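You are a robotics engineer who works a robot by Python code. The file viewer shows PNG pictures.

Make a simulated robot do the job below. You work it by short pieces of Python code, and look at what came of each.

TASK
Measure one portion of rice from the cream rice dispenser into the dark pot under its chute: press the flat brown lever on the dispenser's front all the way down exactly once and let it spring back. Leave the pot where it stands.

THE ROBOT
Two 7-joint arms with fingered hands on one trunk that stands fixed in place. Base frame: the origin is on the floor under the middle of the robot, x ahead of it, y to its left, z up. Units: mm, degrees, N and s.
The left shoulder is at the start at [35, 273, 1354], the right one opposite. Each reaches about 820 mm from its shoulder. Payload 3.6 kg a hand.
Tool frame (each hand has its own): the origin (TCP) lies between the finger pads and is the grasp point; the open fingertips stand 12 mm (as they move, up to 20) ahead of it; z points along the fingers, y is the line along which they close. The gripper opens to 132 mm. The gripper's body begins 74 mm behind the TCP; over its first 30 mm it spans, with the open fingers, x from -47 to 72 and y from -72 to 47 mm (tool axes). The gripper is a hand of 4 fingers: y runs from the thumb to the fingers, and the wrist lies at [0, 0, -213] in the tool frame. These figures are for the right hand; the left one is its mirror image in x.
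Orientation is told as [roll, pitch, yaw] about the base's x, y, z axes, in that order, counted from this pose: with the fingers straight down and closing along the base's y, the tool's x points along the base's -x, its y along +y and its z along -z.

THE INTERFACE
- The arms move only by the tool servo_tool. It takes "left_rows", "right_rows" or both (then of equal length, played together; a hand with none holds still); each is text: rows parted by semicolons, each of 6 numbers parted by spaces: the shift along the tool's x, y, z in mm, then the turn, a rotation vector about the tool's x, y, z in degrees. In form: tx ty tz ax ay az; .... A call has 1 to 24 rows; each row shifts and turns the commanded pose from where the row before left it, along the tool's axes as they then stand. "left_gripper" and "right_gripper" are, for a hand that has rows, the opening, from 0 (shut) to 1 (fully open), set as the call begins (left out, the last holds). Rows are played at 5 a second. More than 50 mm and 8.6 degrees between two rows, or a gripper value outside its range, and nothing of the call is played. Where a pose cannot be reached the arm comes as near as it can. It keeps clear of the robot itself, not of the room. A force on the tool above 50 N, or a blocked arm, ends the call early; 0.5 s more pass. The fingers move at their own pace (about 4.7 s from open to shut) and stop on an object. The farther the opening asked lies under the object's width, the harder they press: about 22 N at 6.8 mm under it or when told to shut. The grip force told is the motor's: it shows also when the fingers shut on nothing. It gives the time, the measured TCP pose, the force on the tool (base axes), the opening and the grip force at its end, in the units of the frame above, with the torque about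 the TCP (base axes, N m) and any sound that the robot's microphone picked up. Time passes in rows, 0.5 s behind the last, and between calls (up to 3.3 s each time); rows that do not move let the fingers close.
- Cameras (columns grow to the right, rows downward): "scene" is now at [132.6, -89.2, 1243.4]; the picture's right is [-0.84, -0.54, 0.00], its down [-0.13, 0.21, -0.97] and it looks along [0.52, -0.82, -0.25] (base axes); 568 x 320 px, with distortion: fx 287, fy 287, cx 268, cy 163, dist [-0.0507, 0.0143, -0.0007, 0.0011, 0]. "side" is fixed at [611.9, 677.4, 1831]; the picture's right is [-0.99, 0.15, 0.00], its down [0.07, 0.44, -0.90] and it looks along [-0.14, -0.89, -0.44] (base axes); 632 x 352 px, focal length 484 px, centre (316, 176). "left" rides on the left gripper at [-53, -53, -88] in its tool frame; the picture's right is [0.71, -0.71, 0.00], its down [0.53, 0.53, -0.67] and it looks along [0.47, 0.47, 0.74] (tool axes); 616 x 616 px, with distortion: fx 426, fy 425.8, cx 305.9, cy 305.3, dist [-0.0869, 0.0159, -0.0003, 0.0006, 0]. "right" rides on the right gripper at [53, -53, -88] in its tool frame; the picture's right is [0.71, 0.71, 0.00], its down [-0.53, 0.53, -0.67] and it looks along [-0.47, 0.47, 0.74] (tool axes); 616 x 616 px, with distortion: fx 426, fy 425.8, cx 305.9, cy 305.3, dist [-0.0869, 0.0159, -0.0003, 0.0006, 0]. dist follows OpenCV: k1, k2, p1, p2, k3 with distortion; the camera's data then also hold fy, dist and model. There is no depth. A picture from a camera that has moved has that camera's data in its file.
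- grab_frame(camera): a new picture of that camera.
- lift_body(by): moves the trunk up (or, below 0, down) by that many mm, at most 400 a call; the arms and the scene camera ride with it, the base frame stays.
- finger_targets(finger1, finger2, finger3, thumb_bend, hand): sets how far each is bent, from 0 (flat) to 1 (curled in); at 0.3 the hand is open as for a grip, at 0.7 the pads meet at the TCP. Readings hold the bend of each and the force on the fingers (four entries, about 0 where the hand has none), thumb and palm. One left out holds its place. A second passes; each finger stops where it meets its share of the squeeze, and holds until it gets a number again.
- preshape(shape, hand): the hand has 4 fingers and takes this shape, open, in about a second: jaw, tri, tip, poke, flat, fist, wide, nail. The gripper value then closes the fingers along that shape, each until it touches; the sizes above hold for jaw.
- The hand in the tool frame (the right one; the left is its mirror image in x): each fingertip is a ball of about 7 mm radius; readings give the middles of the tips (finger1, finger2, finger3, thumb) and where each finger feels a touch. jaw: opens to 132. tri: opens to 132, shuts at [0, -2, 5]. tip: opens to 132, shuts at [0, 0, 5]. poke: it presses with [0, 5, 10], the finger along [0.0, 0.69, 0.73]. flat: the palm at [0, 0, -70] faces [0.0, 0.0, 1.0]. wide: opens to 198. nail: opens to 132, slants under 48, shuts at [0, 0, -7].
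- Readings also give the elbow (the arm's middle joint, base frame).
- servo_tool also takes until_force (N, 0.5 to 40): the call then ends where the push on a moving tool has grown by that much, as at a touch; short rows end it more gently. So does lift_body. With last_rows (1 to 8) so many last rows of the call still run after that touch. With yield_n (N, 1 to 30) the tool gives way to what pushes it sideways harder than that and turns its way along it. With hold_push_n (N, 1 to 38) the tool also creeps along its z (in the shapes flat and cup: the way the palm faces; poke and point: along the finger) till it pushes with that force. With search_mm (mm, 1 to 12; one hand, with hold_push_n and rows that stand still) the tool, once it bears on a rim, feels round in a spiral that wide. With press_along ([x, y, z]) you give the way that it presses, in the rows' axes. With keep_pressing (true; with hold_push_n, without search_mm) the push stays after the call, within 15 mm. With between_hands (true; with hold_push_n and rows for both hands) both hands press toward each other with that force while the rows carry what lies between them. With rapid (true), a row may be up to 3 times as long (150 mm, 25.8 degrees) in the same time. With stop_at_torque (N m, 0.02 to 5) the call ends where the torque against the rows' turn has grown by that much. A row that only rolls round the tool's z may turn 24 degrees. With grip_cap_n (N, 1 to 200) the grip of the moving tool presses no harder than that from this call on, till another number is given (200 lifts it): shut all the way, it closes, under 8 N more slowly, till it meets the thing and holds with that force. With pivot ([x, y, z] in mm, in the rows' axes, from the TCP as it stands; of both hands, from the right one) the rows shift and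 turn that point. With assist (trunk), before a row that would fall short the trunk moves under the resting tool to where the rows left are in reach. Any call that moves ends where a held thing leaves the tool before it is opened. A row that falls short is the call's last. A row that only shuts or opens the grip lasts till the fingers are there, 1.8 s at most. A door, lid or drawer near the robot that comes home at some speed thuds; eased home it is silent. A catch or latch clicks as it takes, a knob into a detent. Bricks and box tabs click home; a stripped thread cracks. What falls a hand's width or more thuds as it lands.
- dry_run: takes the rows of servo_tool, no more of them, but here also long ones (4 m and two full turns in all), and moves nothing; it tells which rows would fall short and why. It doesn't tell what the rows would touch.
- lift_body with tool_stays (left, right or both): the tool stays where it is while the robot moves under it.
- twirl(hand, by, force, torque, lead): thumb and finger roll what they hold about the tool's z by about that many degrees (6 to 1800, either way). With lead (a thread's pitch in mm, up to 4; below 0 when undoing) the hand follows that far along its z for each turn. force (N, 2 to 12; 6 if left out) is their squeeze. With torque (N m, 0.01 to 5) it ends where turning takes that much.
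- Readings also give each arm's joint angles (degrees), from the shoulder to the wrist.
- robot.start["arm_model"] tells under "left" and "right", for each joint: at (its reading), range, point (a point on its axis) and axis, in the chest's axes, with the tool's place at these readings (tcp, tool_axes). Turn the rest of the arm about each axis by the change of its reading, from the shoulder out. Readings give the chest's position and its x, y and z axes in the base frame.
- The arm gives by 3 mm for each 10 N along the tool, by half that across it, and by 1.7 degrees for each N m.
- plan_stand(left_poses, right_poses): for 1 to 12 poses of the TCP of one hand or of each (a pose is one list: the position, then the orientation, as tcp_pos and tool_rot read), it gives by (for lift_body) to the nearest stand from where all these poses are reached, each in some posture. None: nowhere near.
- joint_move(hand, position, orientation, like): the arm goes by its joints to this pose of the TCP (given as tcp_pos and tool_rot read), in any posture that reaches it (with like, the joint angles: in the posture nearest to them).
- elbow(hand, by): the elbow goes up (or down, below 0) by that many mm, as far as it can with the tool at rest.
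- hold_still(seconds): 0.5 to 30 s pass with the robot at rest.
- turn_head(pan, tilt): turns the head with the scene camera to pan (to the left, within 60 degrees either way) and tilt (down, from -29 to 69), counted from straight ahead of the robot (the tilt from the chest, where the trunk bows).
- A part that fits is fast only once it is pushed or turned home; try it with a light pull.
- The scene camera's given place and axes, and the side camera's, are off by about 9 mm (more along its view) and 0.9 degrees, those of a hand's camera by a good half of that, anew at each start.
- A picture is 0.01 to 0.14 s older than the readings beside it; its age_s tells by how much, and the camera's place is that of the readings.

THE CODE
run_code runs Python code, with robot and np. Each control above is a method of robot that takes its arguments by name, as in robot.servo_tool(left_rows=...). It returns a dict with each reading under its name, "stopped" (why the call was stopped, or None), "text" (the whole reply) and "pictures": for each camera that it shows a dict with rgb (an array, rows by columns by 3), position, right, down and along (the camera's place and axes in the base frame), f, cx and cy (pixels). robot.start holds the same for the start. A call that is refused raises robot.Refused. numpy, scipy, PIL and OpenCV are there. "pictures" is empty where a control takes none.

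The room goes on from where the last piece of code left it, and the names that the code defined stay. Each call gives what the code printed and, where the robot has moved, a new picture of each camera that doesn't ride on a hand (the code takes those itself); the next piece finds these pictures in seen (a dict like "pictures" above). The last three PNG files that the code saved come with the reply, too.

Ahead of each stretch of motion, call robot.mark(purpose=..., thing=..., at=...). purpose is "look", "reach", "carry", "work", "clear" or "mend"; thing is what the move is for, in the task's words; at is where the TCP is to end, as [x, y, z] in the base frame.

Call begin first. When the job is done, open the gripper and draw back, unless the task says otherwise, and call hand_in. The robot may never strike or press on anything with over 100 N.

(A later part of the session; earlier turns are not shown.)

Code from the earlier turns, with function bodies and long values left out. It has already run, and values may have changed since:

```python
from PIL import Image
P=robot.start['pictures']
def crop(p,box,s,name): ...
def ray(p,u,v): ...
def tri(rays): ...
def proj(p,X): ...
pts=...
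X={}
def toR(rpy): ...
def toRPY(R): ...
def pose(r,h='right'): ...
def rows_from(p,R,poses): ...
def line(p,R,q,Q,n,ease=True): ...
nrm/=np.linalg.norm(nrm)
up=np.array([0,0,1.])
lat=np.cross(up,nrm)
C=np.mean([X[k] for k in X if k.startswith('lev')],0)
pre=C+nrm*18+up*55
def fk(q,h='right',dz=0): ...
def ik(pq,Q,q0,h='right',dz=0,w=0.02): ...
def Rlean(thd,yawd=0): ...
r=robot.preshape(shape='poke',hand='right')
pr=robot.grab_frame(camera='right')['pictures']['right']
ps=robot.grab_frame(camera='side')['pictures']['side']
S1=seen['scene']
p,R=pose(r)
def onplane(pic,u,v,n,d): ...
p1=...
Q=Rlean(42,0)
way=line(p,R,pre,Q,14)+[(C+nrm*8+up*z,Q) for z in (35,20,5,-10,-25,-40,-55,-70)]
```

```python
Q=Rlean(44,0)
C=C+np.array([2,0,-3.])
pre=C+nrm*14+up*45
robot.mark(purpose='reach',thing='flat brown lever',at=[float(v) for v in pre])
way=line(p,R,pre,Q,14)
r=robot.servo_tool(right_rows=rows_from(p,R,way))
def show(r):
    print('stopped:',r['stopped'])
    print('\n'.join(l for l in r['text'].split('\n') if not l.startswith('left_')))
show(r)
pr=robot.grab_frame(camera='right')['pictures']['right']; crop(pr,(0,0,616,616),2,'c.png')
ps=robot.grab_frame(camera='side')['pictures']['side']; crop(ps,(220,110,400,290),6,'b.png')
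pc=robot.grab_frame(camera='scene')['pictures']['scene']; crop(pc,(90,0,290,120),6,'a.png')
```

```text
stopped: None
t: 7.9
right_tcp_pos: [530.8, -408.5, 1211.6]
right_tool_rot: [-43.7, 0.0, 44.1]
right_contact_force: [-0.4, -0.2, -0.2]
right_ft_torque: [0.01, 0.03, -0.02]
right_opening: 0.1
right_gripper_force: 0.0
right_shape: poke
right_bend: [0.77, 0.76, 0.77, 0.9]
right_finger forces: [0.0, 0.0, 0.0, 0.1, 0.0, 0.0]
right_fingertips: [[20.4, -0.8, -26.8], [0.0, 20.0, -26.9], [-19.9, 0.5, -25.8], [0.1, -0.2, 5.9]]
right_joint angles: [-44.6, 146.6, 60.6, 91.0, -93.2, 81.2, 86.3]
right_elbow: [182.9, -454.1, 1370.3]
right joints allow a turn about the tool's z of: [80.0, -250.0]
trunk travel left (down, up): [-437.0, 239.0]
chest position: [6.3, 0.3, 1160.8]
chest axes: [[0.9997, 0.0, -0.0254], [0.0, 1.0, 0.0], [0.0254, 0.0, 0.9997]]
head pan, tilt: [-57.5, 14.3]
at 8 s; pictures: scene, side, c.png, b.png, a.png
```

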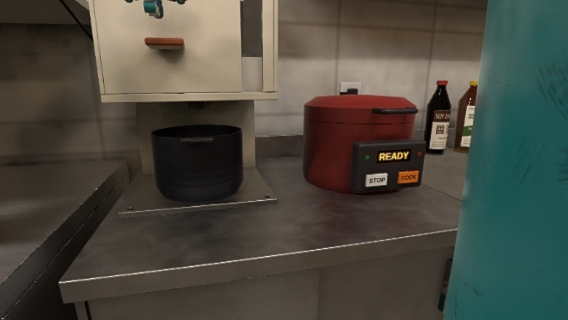

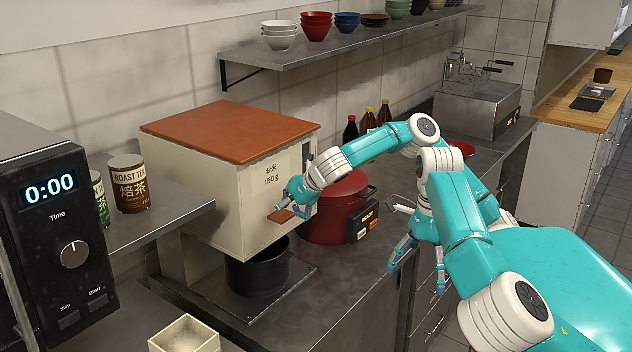

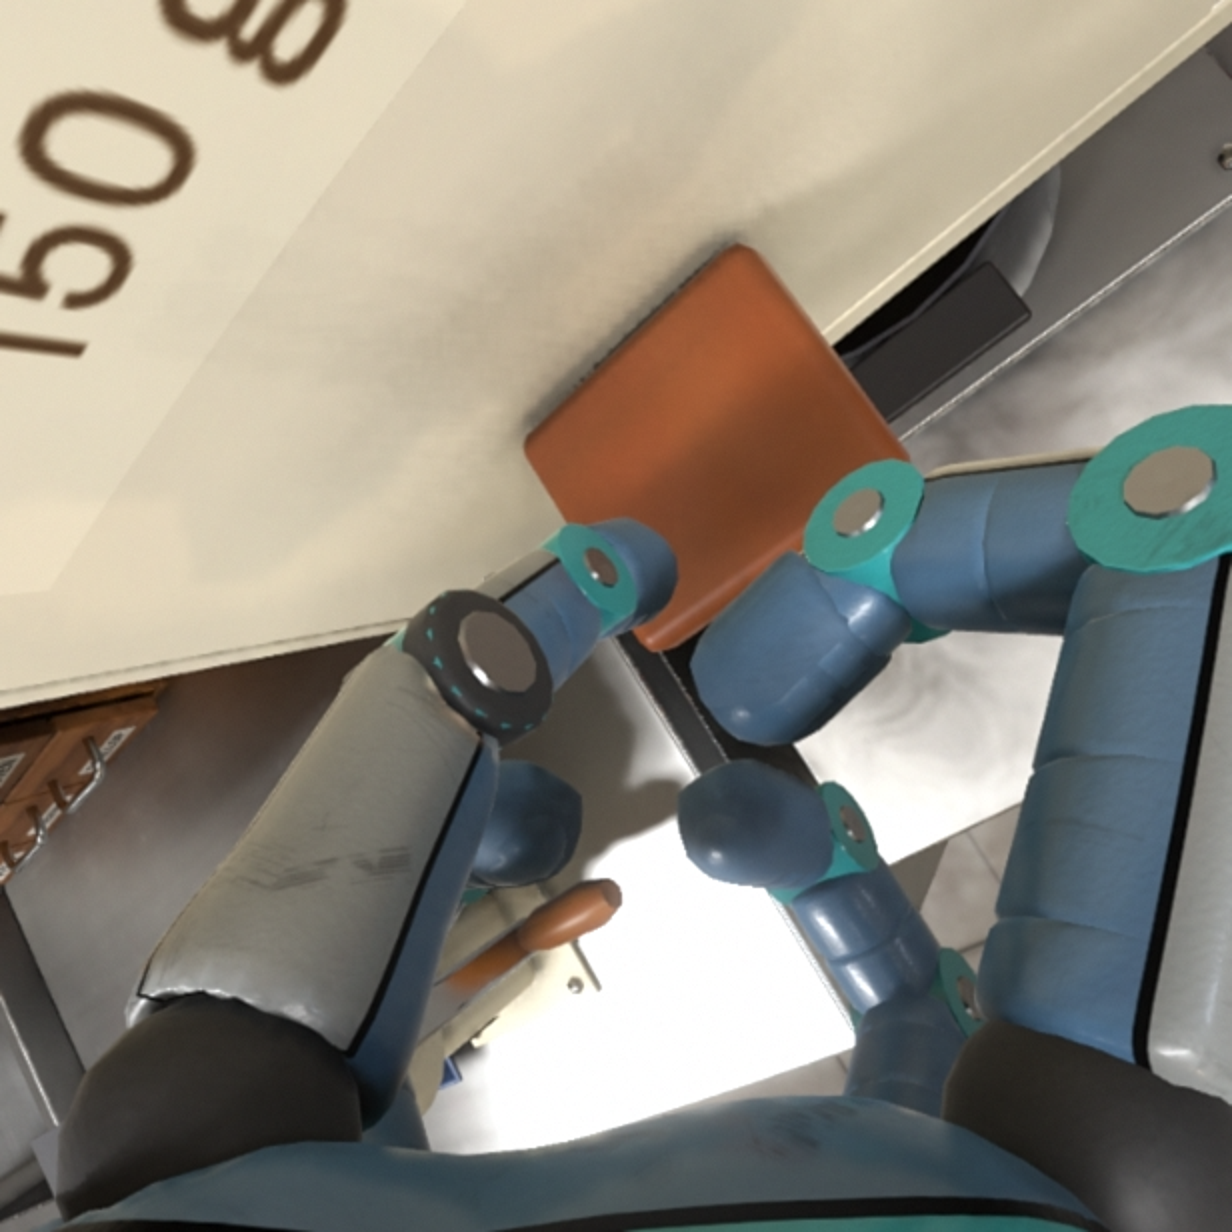

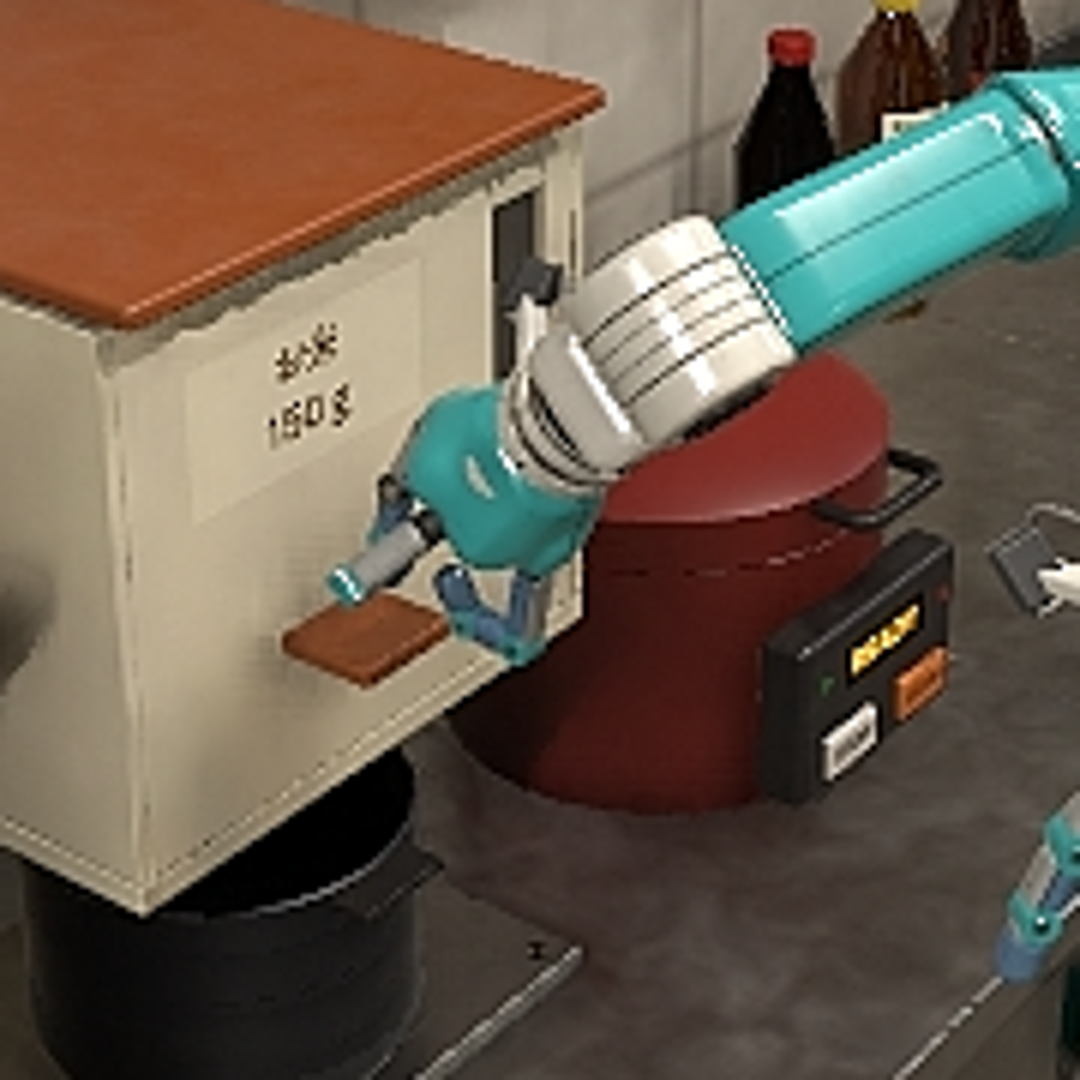

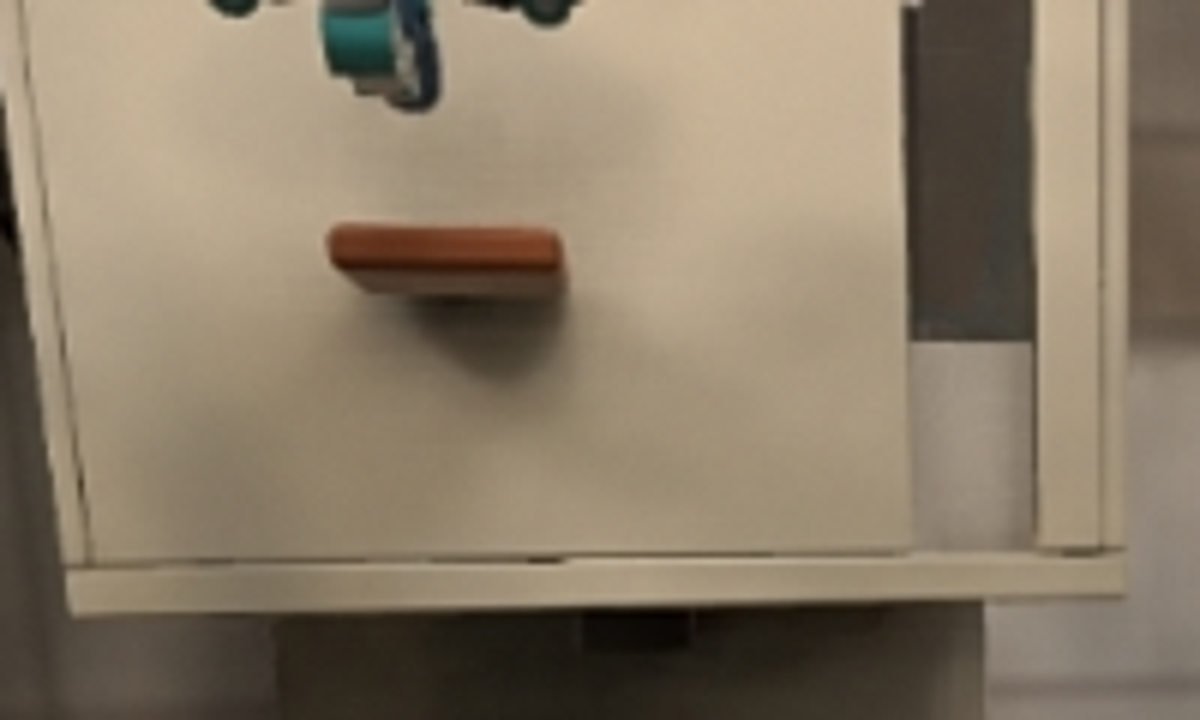

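```python
p,R=pose(r); tip=p+R@np.array(r['right_fingertips'][3]); print('tip',tip,tip@nrm,tip@lat, proj(pr,tip)*2, (proj(pc,tip)+.5-[90,0])*6)
cs={'bl':(522,443),'br':(742,240),'fl':(645,647),'fr':(915,468)}
for z in (1160,1165,1170,1175):
    W={k:onplane(pr,u/2-.5,v/2-.5,up,z) for k,(u,v) in cs.items()}
    print(z,{k:(round((w-tip)@nrm,1),round((w-tip)@lat,1)) for k,w in W.items()})
for k in ('fl','fr'):
    c=p1['lev_'+k]; u,v=cs[k]
    Y,e=tri([ray(S1,90+c[0]/5-.5,c[1]/5-.5),ray(pr,u/2-.5,v/2-.5)]); print(k,Y,e,(Y-tip)@nrm,(Y-tip)@lat)
pr_before=pr; pc_before=pc
```

```text
tip [ 533.67 -411.6  1207.47] -667.1165465781623 -95.75738530311256 [[618.37 570.66]] [[443.97  52.42]]
1160 {'bl': (np.float64(-46.9), np.float64(-27.8)), 'br': (np.float64(-46.8), np.float64(33.3)), 'fl': (np.float64(4.6), np.float64(-28.0)), 'fr': (np.float64(5.9), np.float64(34.7))}
1165 {'bl': (np.float64(-44.6), np.float64(-25.1)), 'br': (np.float64(-44.5), np.float64(33.9)), 'fl': (np.float64(5.2), np.float64(-25.4)), 'fr': (np.float64(6.6), np.float64(35.3))}
1170 {'bl': (np.float64(-42.2), np.float64(-22.5)), 'br': (np.float64(-42.1), np.float64(34.6)), 'fl': (np.float64(5.9), np.float64(-22.7)), 'fr': (np.float64(7.2), np.float64(35.9))}
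1175 {'bl': (np.float64(-39.9), np.float64(-19.8)), 'br': (np.float64(-39.8), np.float64(35.2)), 'fl': (np.float64(6.6), np.float64(-20.1)), 'fr': (np.float64(7.8), np.float64(36.5))}
fl [ 550.92 -387.38 1162.74] [2.4250486476205015, 2.425048647620428] 5.342000467358749 -29.253075735114567
fr [ 506.44 -428.85 1163.29] [3.5563887660291047, 3.556388766029228] 6.608181046331292 31.53977385044873
at 8 s; pictures: none, as the robot has not moved
```

```python
top=p-nrm*14+lat*3-up*25
robot.mark(purpose='reach',thing='flat brown lever',at=[float(v) for v in top])
r=robot.servo_tool(right_rows=rows_from(p,R,line(p,R,top,R,4,ease=False)))
print(r['stopped'],r['right_tcp_pos'],r['right_contact_force'])
def snap():
    global pr,ps,pc
    pr=robot.grab_frame(camera='right')['pictures']['right']; crop(pr,(0,0,616,616),1,'c.png')
    ps=robot.grab_frame(camera='side')['pictures']['side']; crop(ps,(210,140,370,310),5,'b.png')
    pc=robot.grab_frame(camera='scene')['pictures']['scene']; crop(pc,(90,0,290,220),5,'a.png')
if r['stopped'] is None and np.linalg.norm(r['right_contact_force'])<2:
    p,R=pose(r); tgt=p-up*25
    robot.mark(purpose='work',thing='flat brown lever',at=[float(v) for v in tgt])
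    r=robot.servo_tool(right_rows=rows_from(p,R,line(p,R,tgt,R,5,ease=False)),until_force=22)
    show(r)
snap()
```

```text
None [537.1, -420.7, 1186.0] [0.0, -0.4, 0.0]
stopped: None
t: 10.6
right_tcp_pos: [537.3, -420.0, 1163.8]
right_tool_rot: [-44.0, -0.1, 44.2]
right_contact_force: [0.3, 0.4, 4.0]
right_ft_torque: [-0.04, -0.02, -0.01]
right_opening: 0.1
right_gripper_force: 0.0
right_shape: poke
right_bend: [0.77, 0.76, 0.77, 0.89]
right_finger forces: [0.0, 0.1, 0.0, 0.0, 4.1, 0.0]
right_fingertips: [[20.4, -0.8, -26.8], [0.0, 20.0, -26.9], [-19.9, 0.5, -25.8], [0.1, -0.7, 6.2]]
right_touch: [-, -, -, [-0.3, 0.2, 11.5]]
right_joint angles: [-48.2, 146.0, 57.3, 94.4, -96.9, 75.4, 91.0]
right_elbow: [184.8, -458.3, 1355.7]
right joints allow a turn about the tool's z of: [80.0, -260.0]
trunk travel left (down, up): [-437.0, 239.0]
chest position: [5.9, 0.5, 1160.8]
chest axes: [[0.9997, 0.0, -0.025], [0.0, 1.0, -0.0002], [0.025, 0.0002, 0.9997]]
head pan, tilt: [-57.5, 14.3]
at 11 s; pictures: scene, side, c.png, b.png, a.png
```

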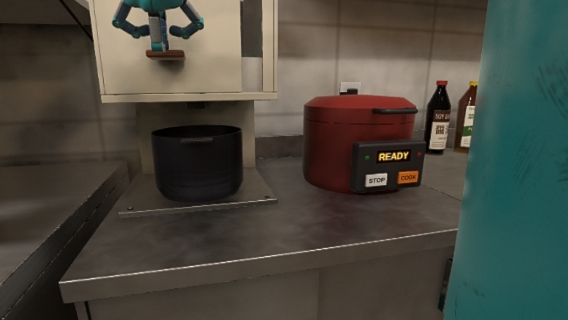

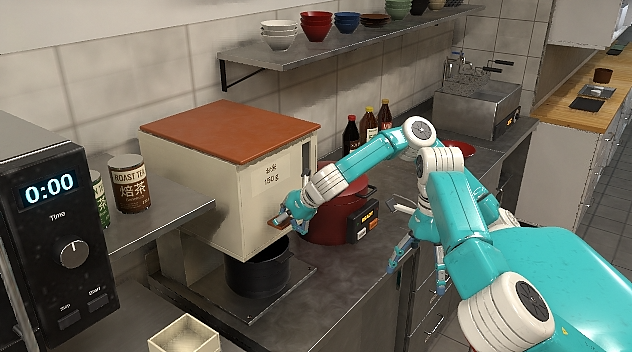

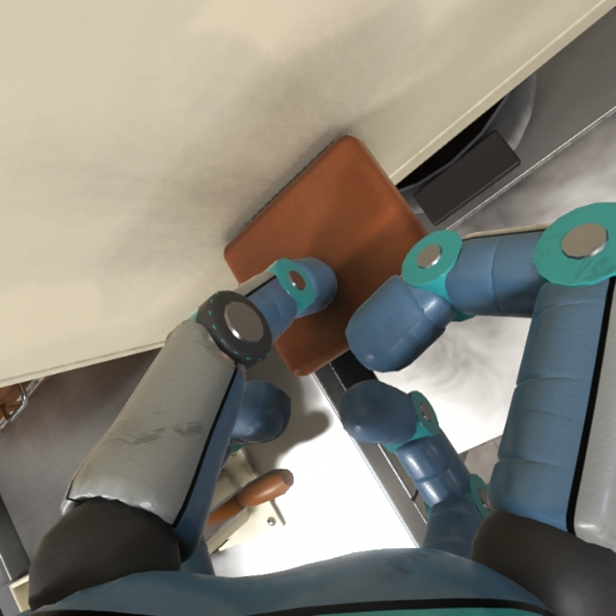

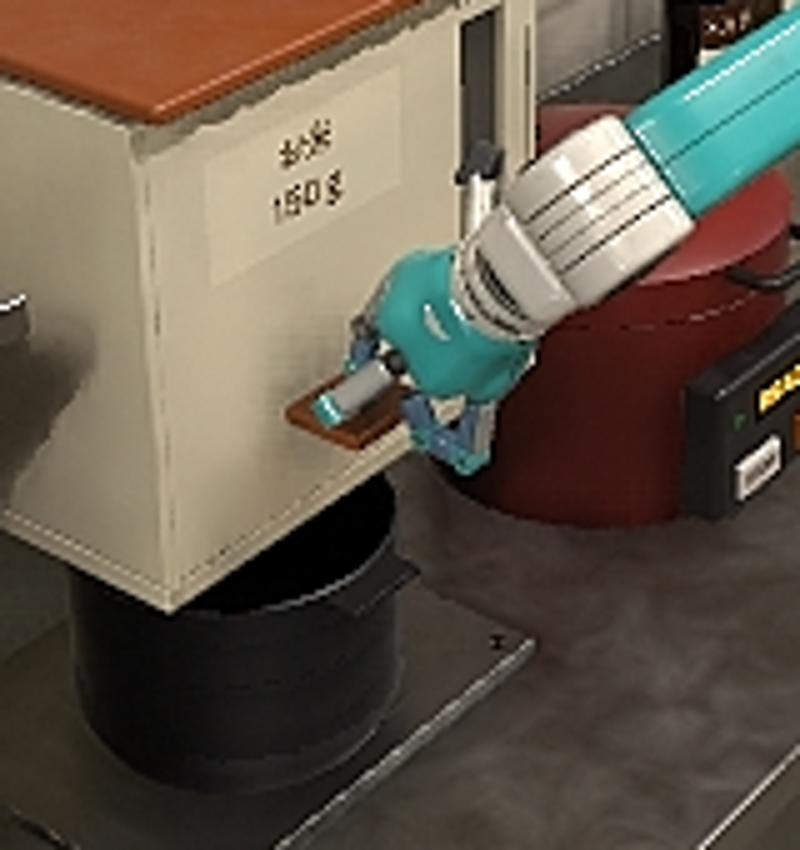

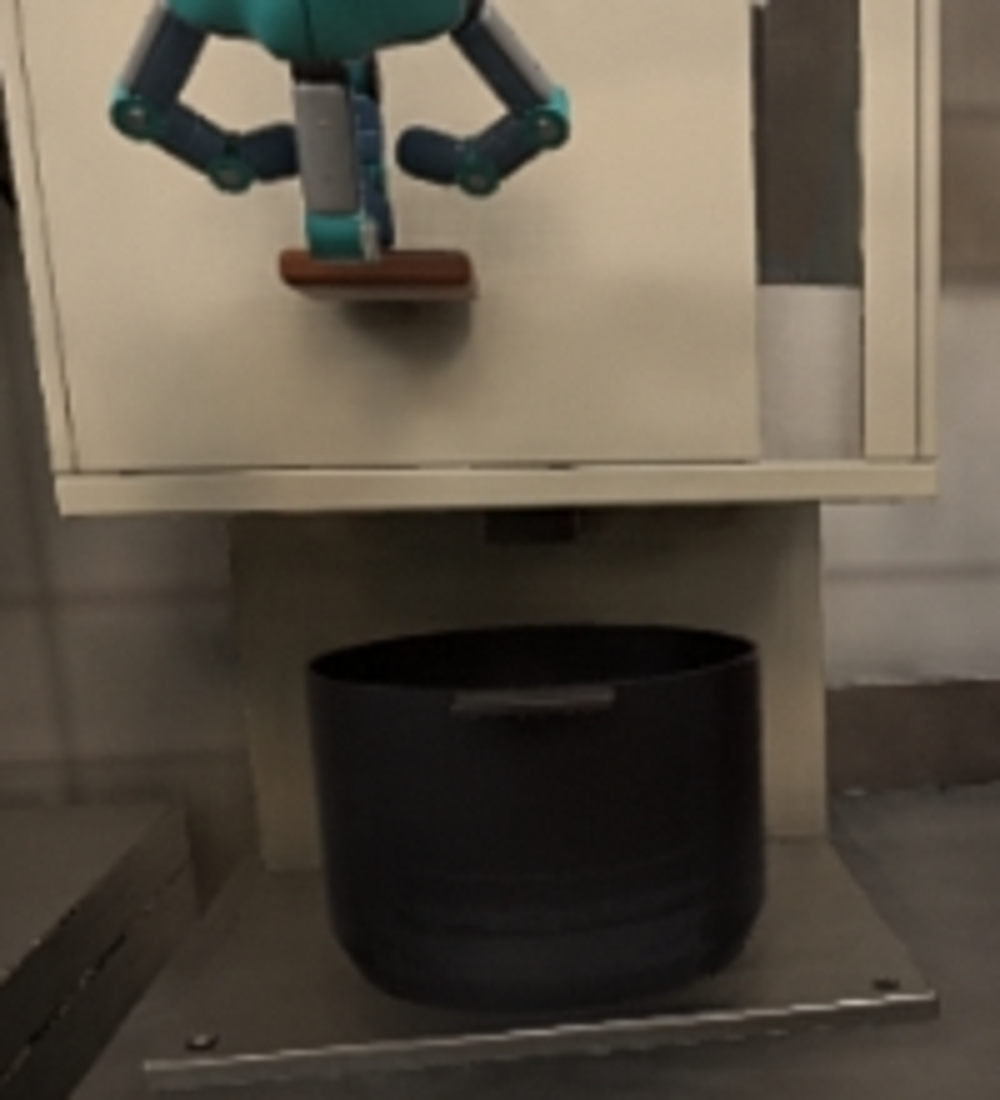

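```python
p,R=pose(r); tgt=p-up*52
robot.mark(purpose='work',thing='flat brown lever',at=[float(v) for v in p-up*25])
r=robot.servo_tool(right_rows=rows_from(p,R,line(p,R,tgt,R,13,ease=False)),until_force=14)
show(r); snap()
```

```text
stopped: stopped in row 11 (right hand): the force on the tool changed by as much as was asked; the commanded pose now lies on the row's line, as far along as the tool got
t: 13.2
right_tcp_pos: [537.1, -420.5, 1138.6]
right_tool_rot: [-44.5, -0.3, 44.3]
right_contact_force: [1.4, -1.3, 7.3]
right_ft_torque: [-0.02, -0.08, -0.03]
right_opening: 0.1
right_gripper_force: 0.0
right_shape: poke
right_bend: [0.77, 0.76, 0.77, 0.9]
right_finger forces: [0.0, 0.0, 0.0, 0.1, 7.2, 0.1]
right_fingertips: [[20.4, -0.8, -26.8], [0.0, 20.0, -26.9], [-19.9, 0.5, -25.8], [0.4, 0.3, 4.4]]
right_touch: [-, -, -, [0.5, 1.2, 12.1]]
right_joint angles: [-50.4, 146.1, 56.4, 96.9, -99.9, 73.4, 95.0]
right_elbow: [188.6, -461.6, 1349.1]
right joints allow a turn about the tool's z of: [80.0, -260.0]
trunk travel left (down, up): [-437.0, 239.0]
chest position: [5.1, -0.7, 1159.7]
chest axes: [[0.9997, 0.0, -0.0249], [0.0, 1.0, -0.0004], [0.0249, 0.0004, 0.9997]]
head pan, tilt: [-57.5, 14.3]
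heard: thud
stopped in row 11 (right hand): the force on the tool changed by as much as was asked; the commanded pose now lies on the row's line, as far along as the tool got
at 13 s; pictures: scene, side, c.png, b.png, a.png
```

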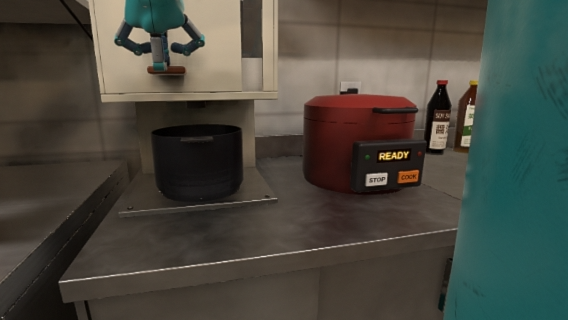

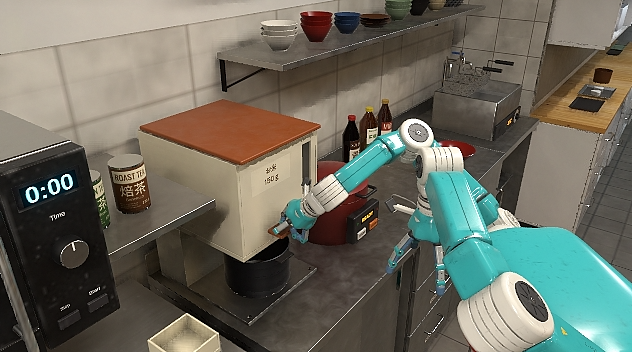

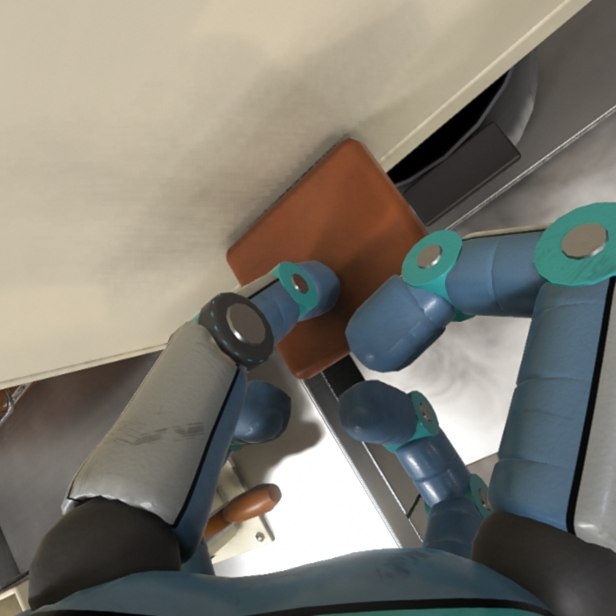

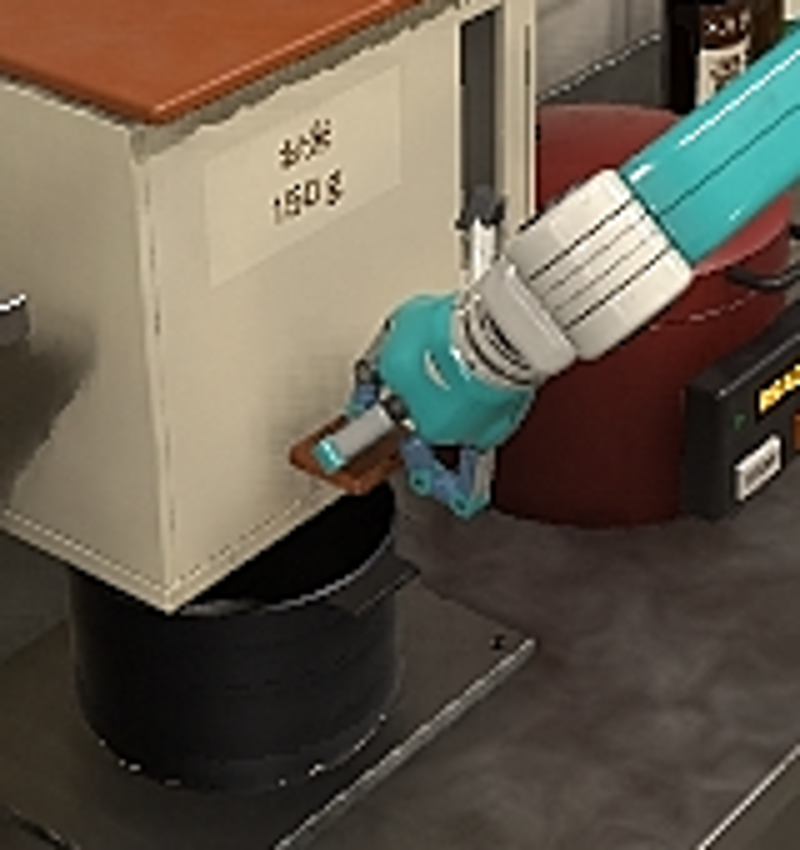

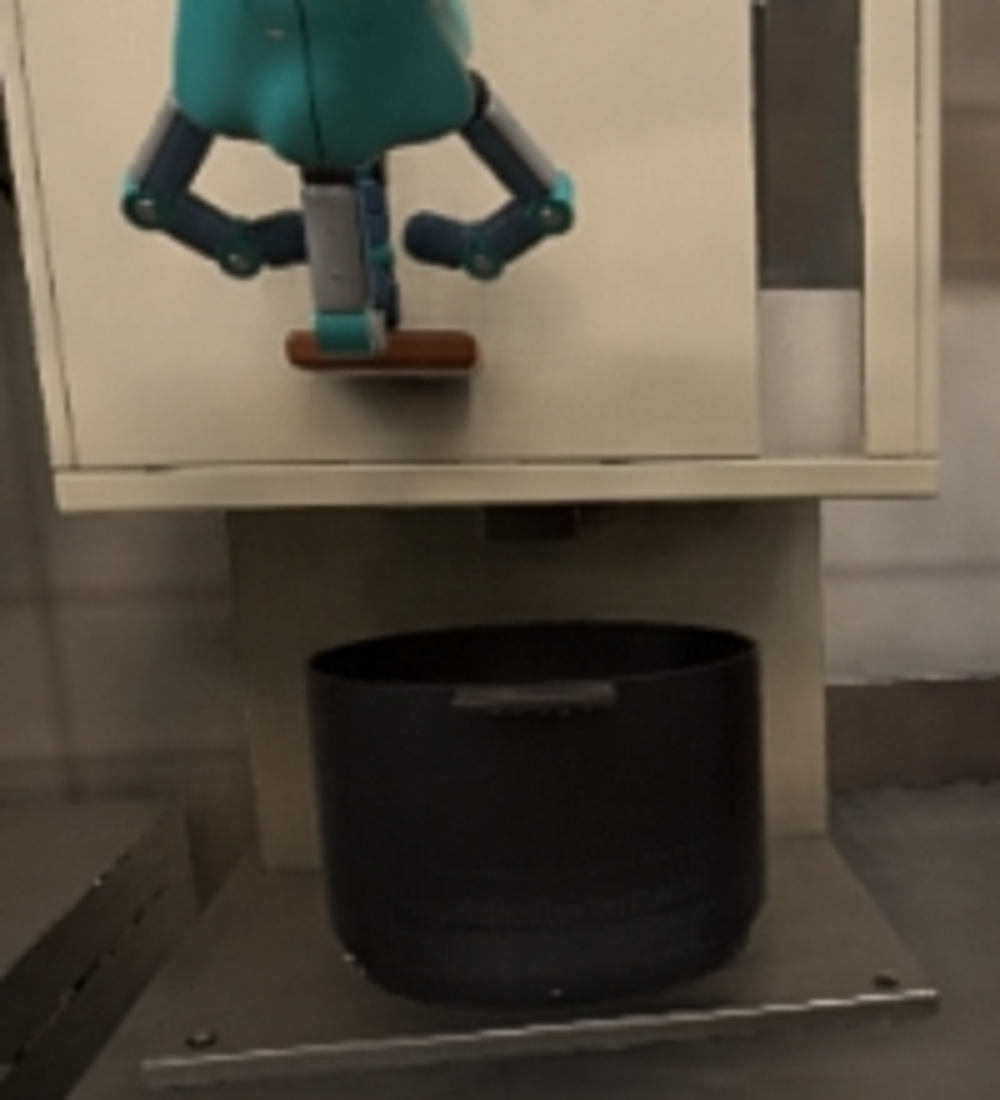

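```python
p,R=pose(r)
prof=[(0,3),(0,10),(0,19),(0,29),(0,39),(1,49),(5,60),(16,71),(35,81),(62,89),(92,95),(118,98),(135,100),(140,100)]
way=[(p+nrm*a+up*b,R) for a,b in prof]
rows=rows_from(p,R,way)
d=robot.dry_run(right_rows=rows)['text']; print(d)
if d.startswith('every row'):
    robot.mark(purpose='clear',thing='flat brown lever',at=[float(v) for v in way[-1][0]])
    r=robot.servo_tool(right_rows=rows); show(r)
snap()
a=Image.fromarray(np.hstack([P['side']['rgb'][190:330,200:330],ps['rgb'][190:330,200:330]])); a.resize((a.width*6,a.height*6),Image.BICUBIC).save('b.png')
a=Image.fromarray(np.hstack([S1['rgb'][0:240,90:290],pc['rgb'][0:240,90:290]])); a.resize((a.width*4,a.height*4),Image.BICUBIC).save('a.png')
```

```text
every row is in reach
right fingertips at the last pose, as now bent (base frame): [[414.0, -321.0, 1255.0], [419.0, -297.0, 1241.0], [443.0, -293.0, 1255.0], [444.0, -323.0, 1232.0]]
stopped: None
t: 16.3
right_tcp_pos: [442.9, -322.1, 1237.8]
right_tool_rot: [-44.1, -0.1, 44.3]
right_contact_force: [-1.0, -0.8, -0.7]
right_ft_torque: [0.01, 0.01, -0.04]
right_opening: 0.1
right_gripper_force: 0.1
right_shape: poke
right_bend: [0.77, 0.76, 0.77, 0.89]
right_finger forces: [0.0, 0.1, 0.0, 0.1, 0.0, 0.0]
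right_fingertips: [[20.4, -0.8, -26.8], [0.0, 20.0, -26.9], [-19.9, 0.5, -25.8], [0.4, 0.3, 4.4]]
right_joint angles: [-38.4, 146.6, 71.8, 107.7, -87.7, 96.5, 101.2]
right_elbow: [162.6, -443.9, 1387.7]
right joints allow a turn about the tool's z of: [70.0, -270.0]
trunk travel left (down, up): [-437.0, 239.0]
chest position: [5.3, -0.1, 1159.1]
chest axes: [[0.9997, 0.0, -0.0256], [0.0, 1.0, 0.0001], [0.0256, -0.0001, 0.9997]]
head pan, tilt: [-57.5, 14.3]
at 16 s; pictures: scene, side, c.png, b.png, a.png
```

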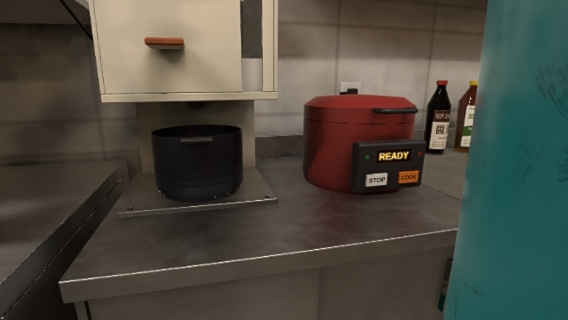

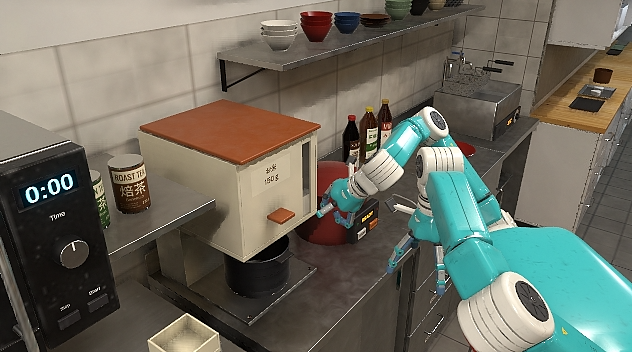

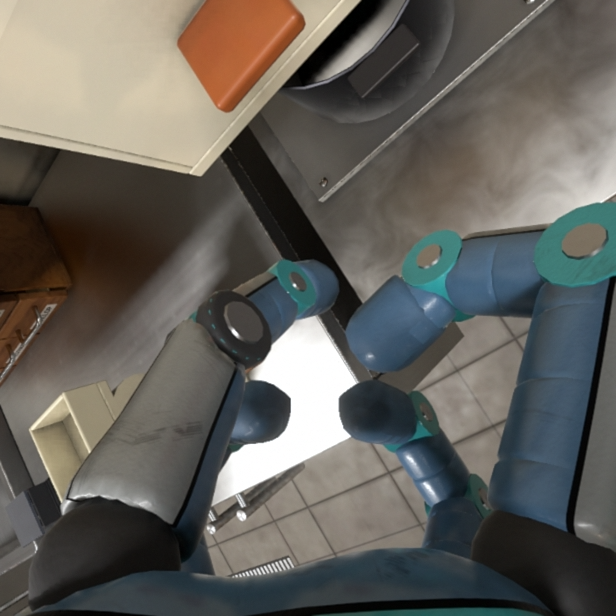

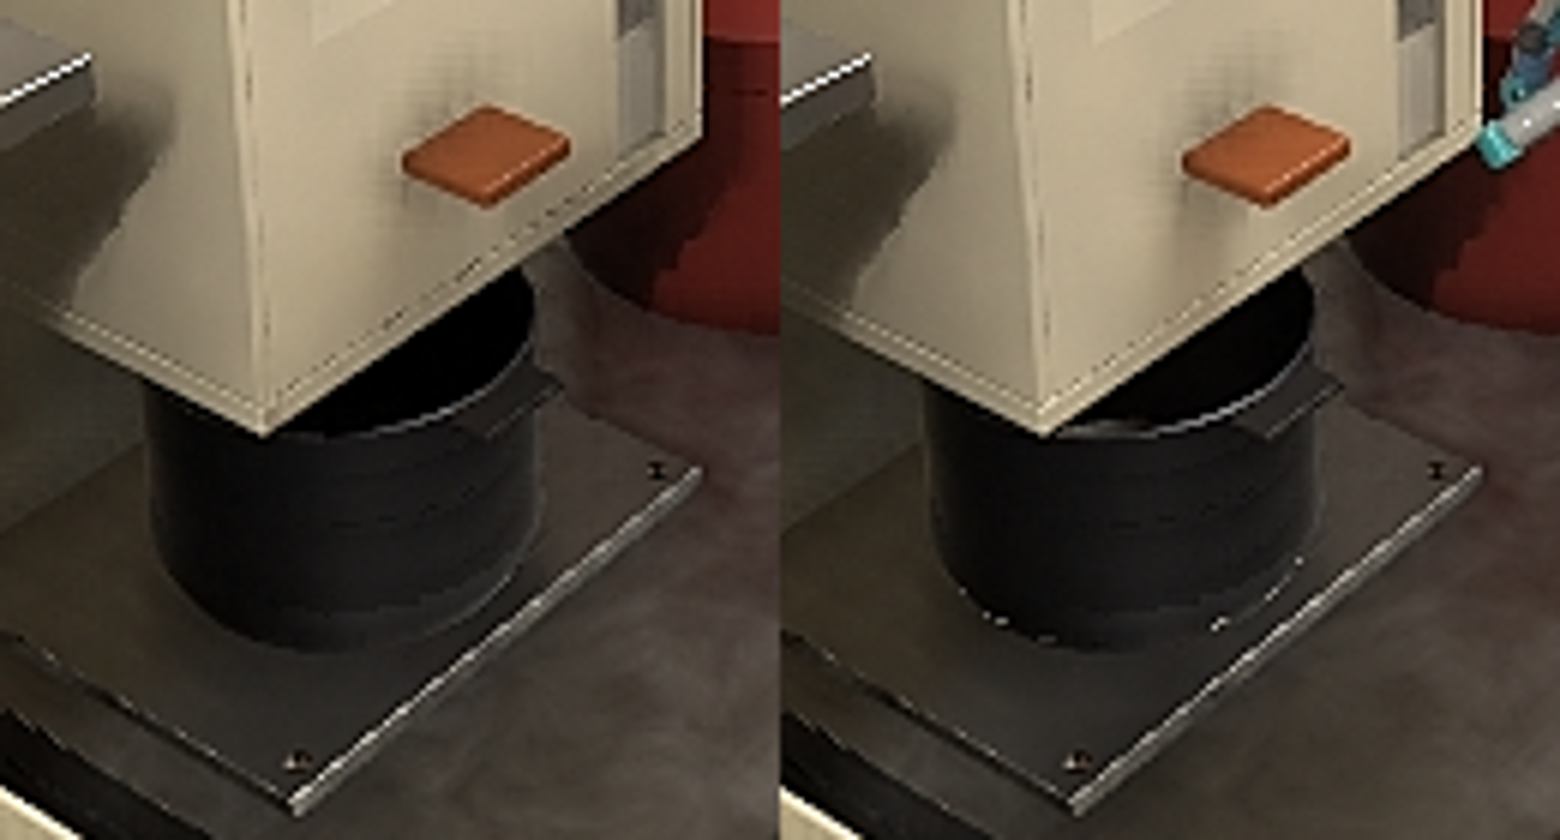

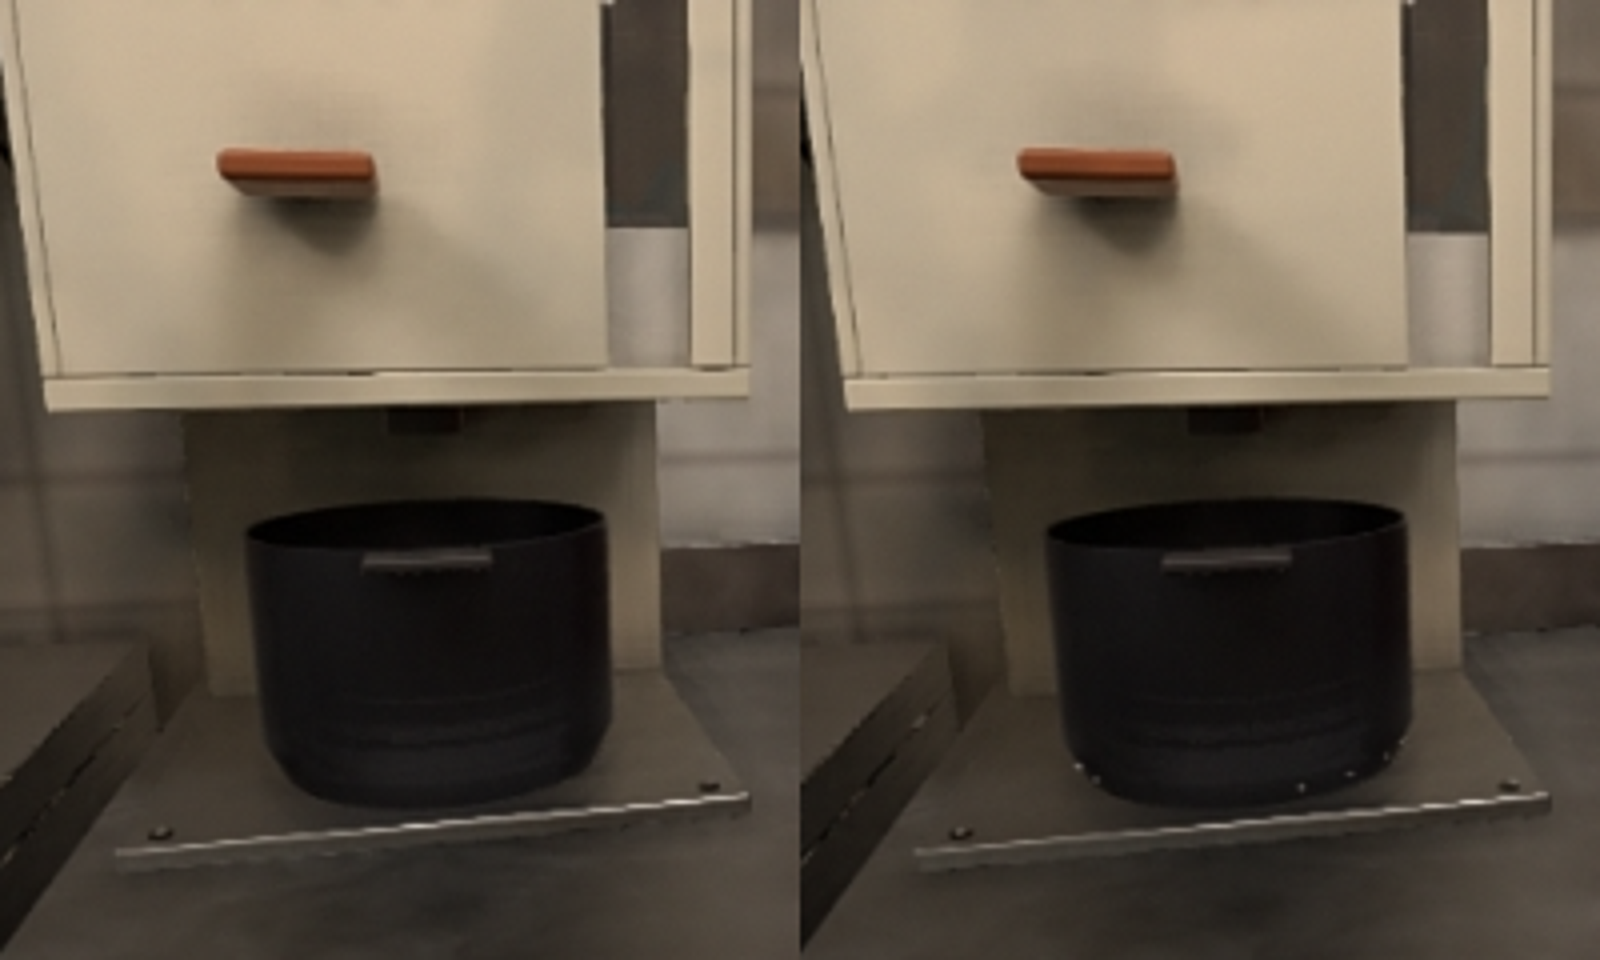

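```python
r=robot.preshape(shape='jaw',hand='right'); print(r['stopped'],r['right_opening'],r['right_contact_force'])
pr=robot.grab_frame(camera='right')['pictures']['right']; crop(pr,(160,0,580,220),3,'c.png')
```

```text
None 131.5 [-0.9, -0.5, 0.4]
at 17 s; pictures: scene, side, c.png
```

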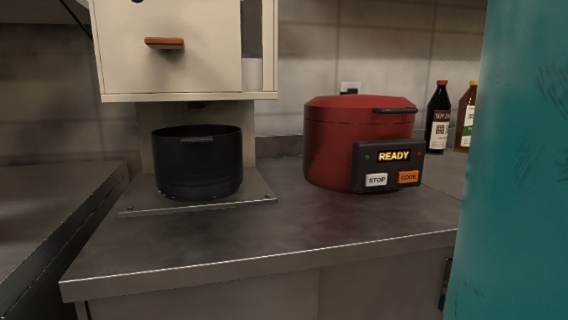

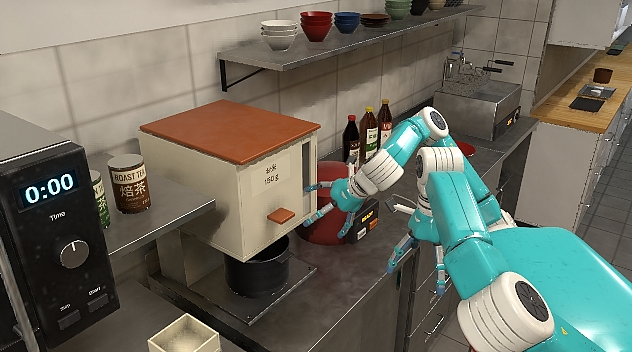

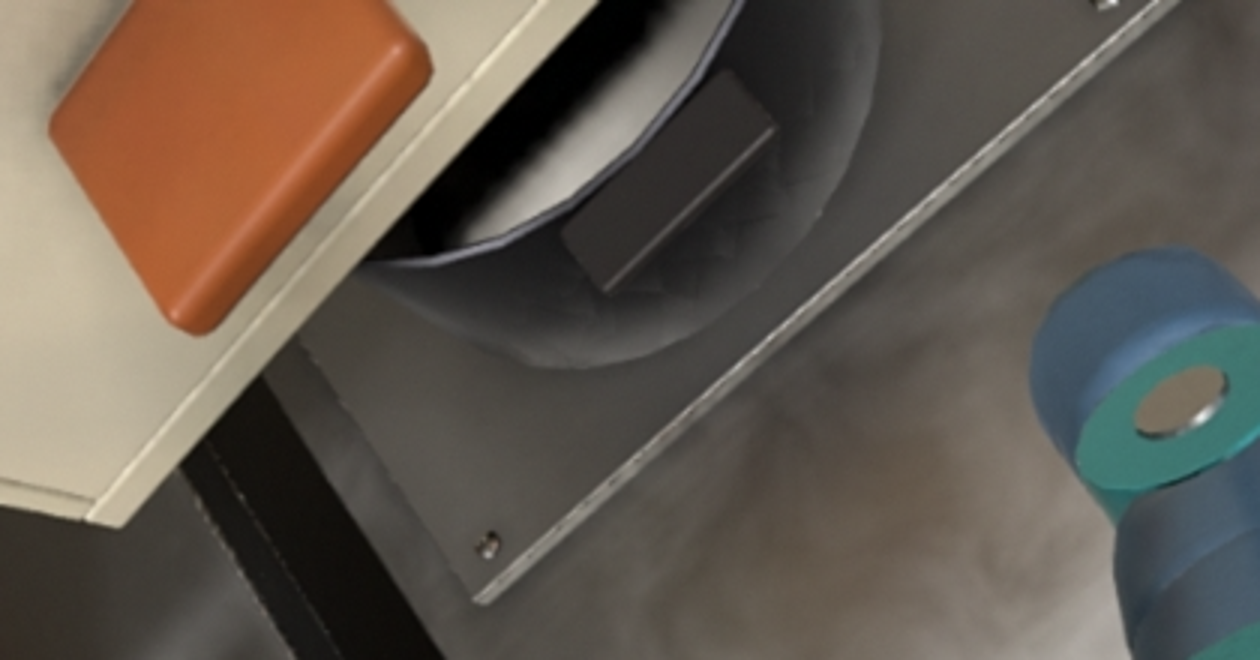

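Request:
hand_in()

```text
Handed in.
```

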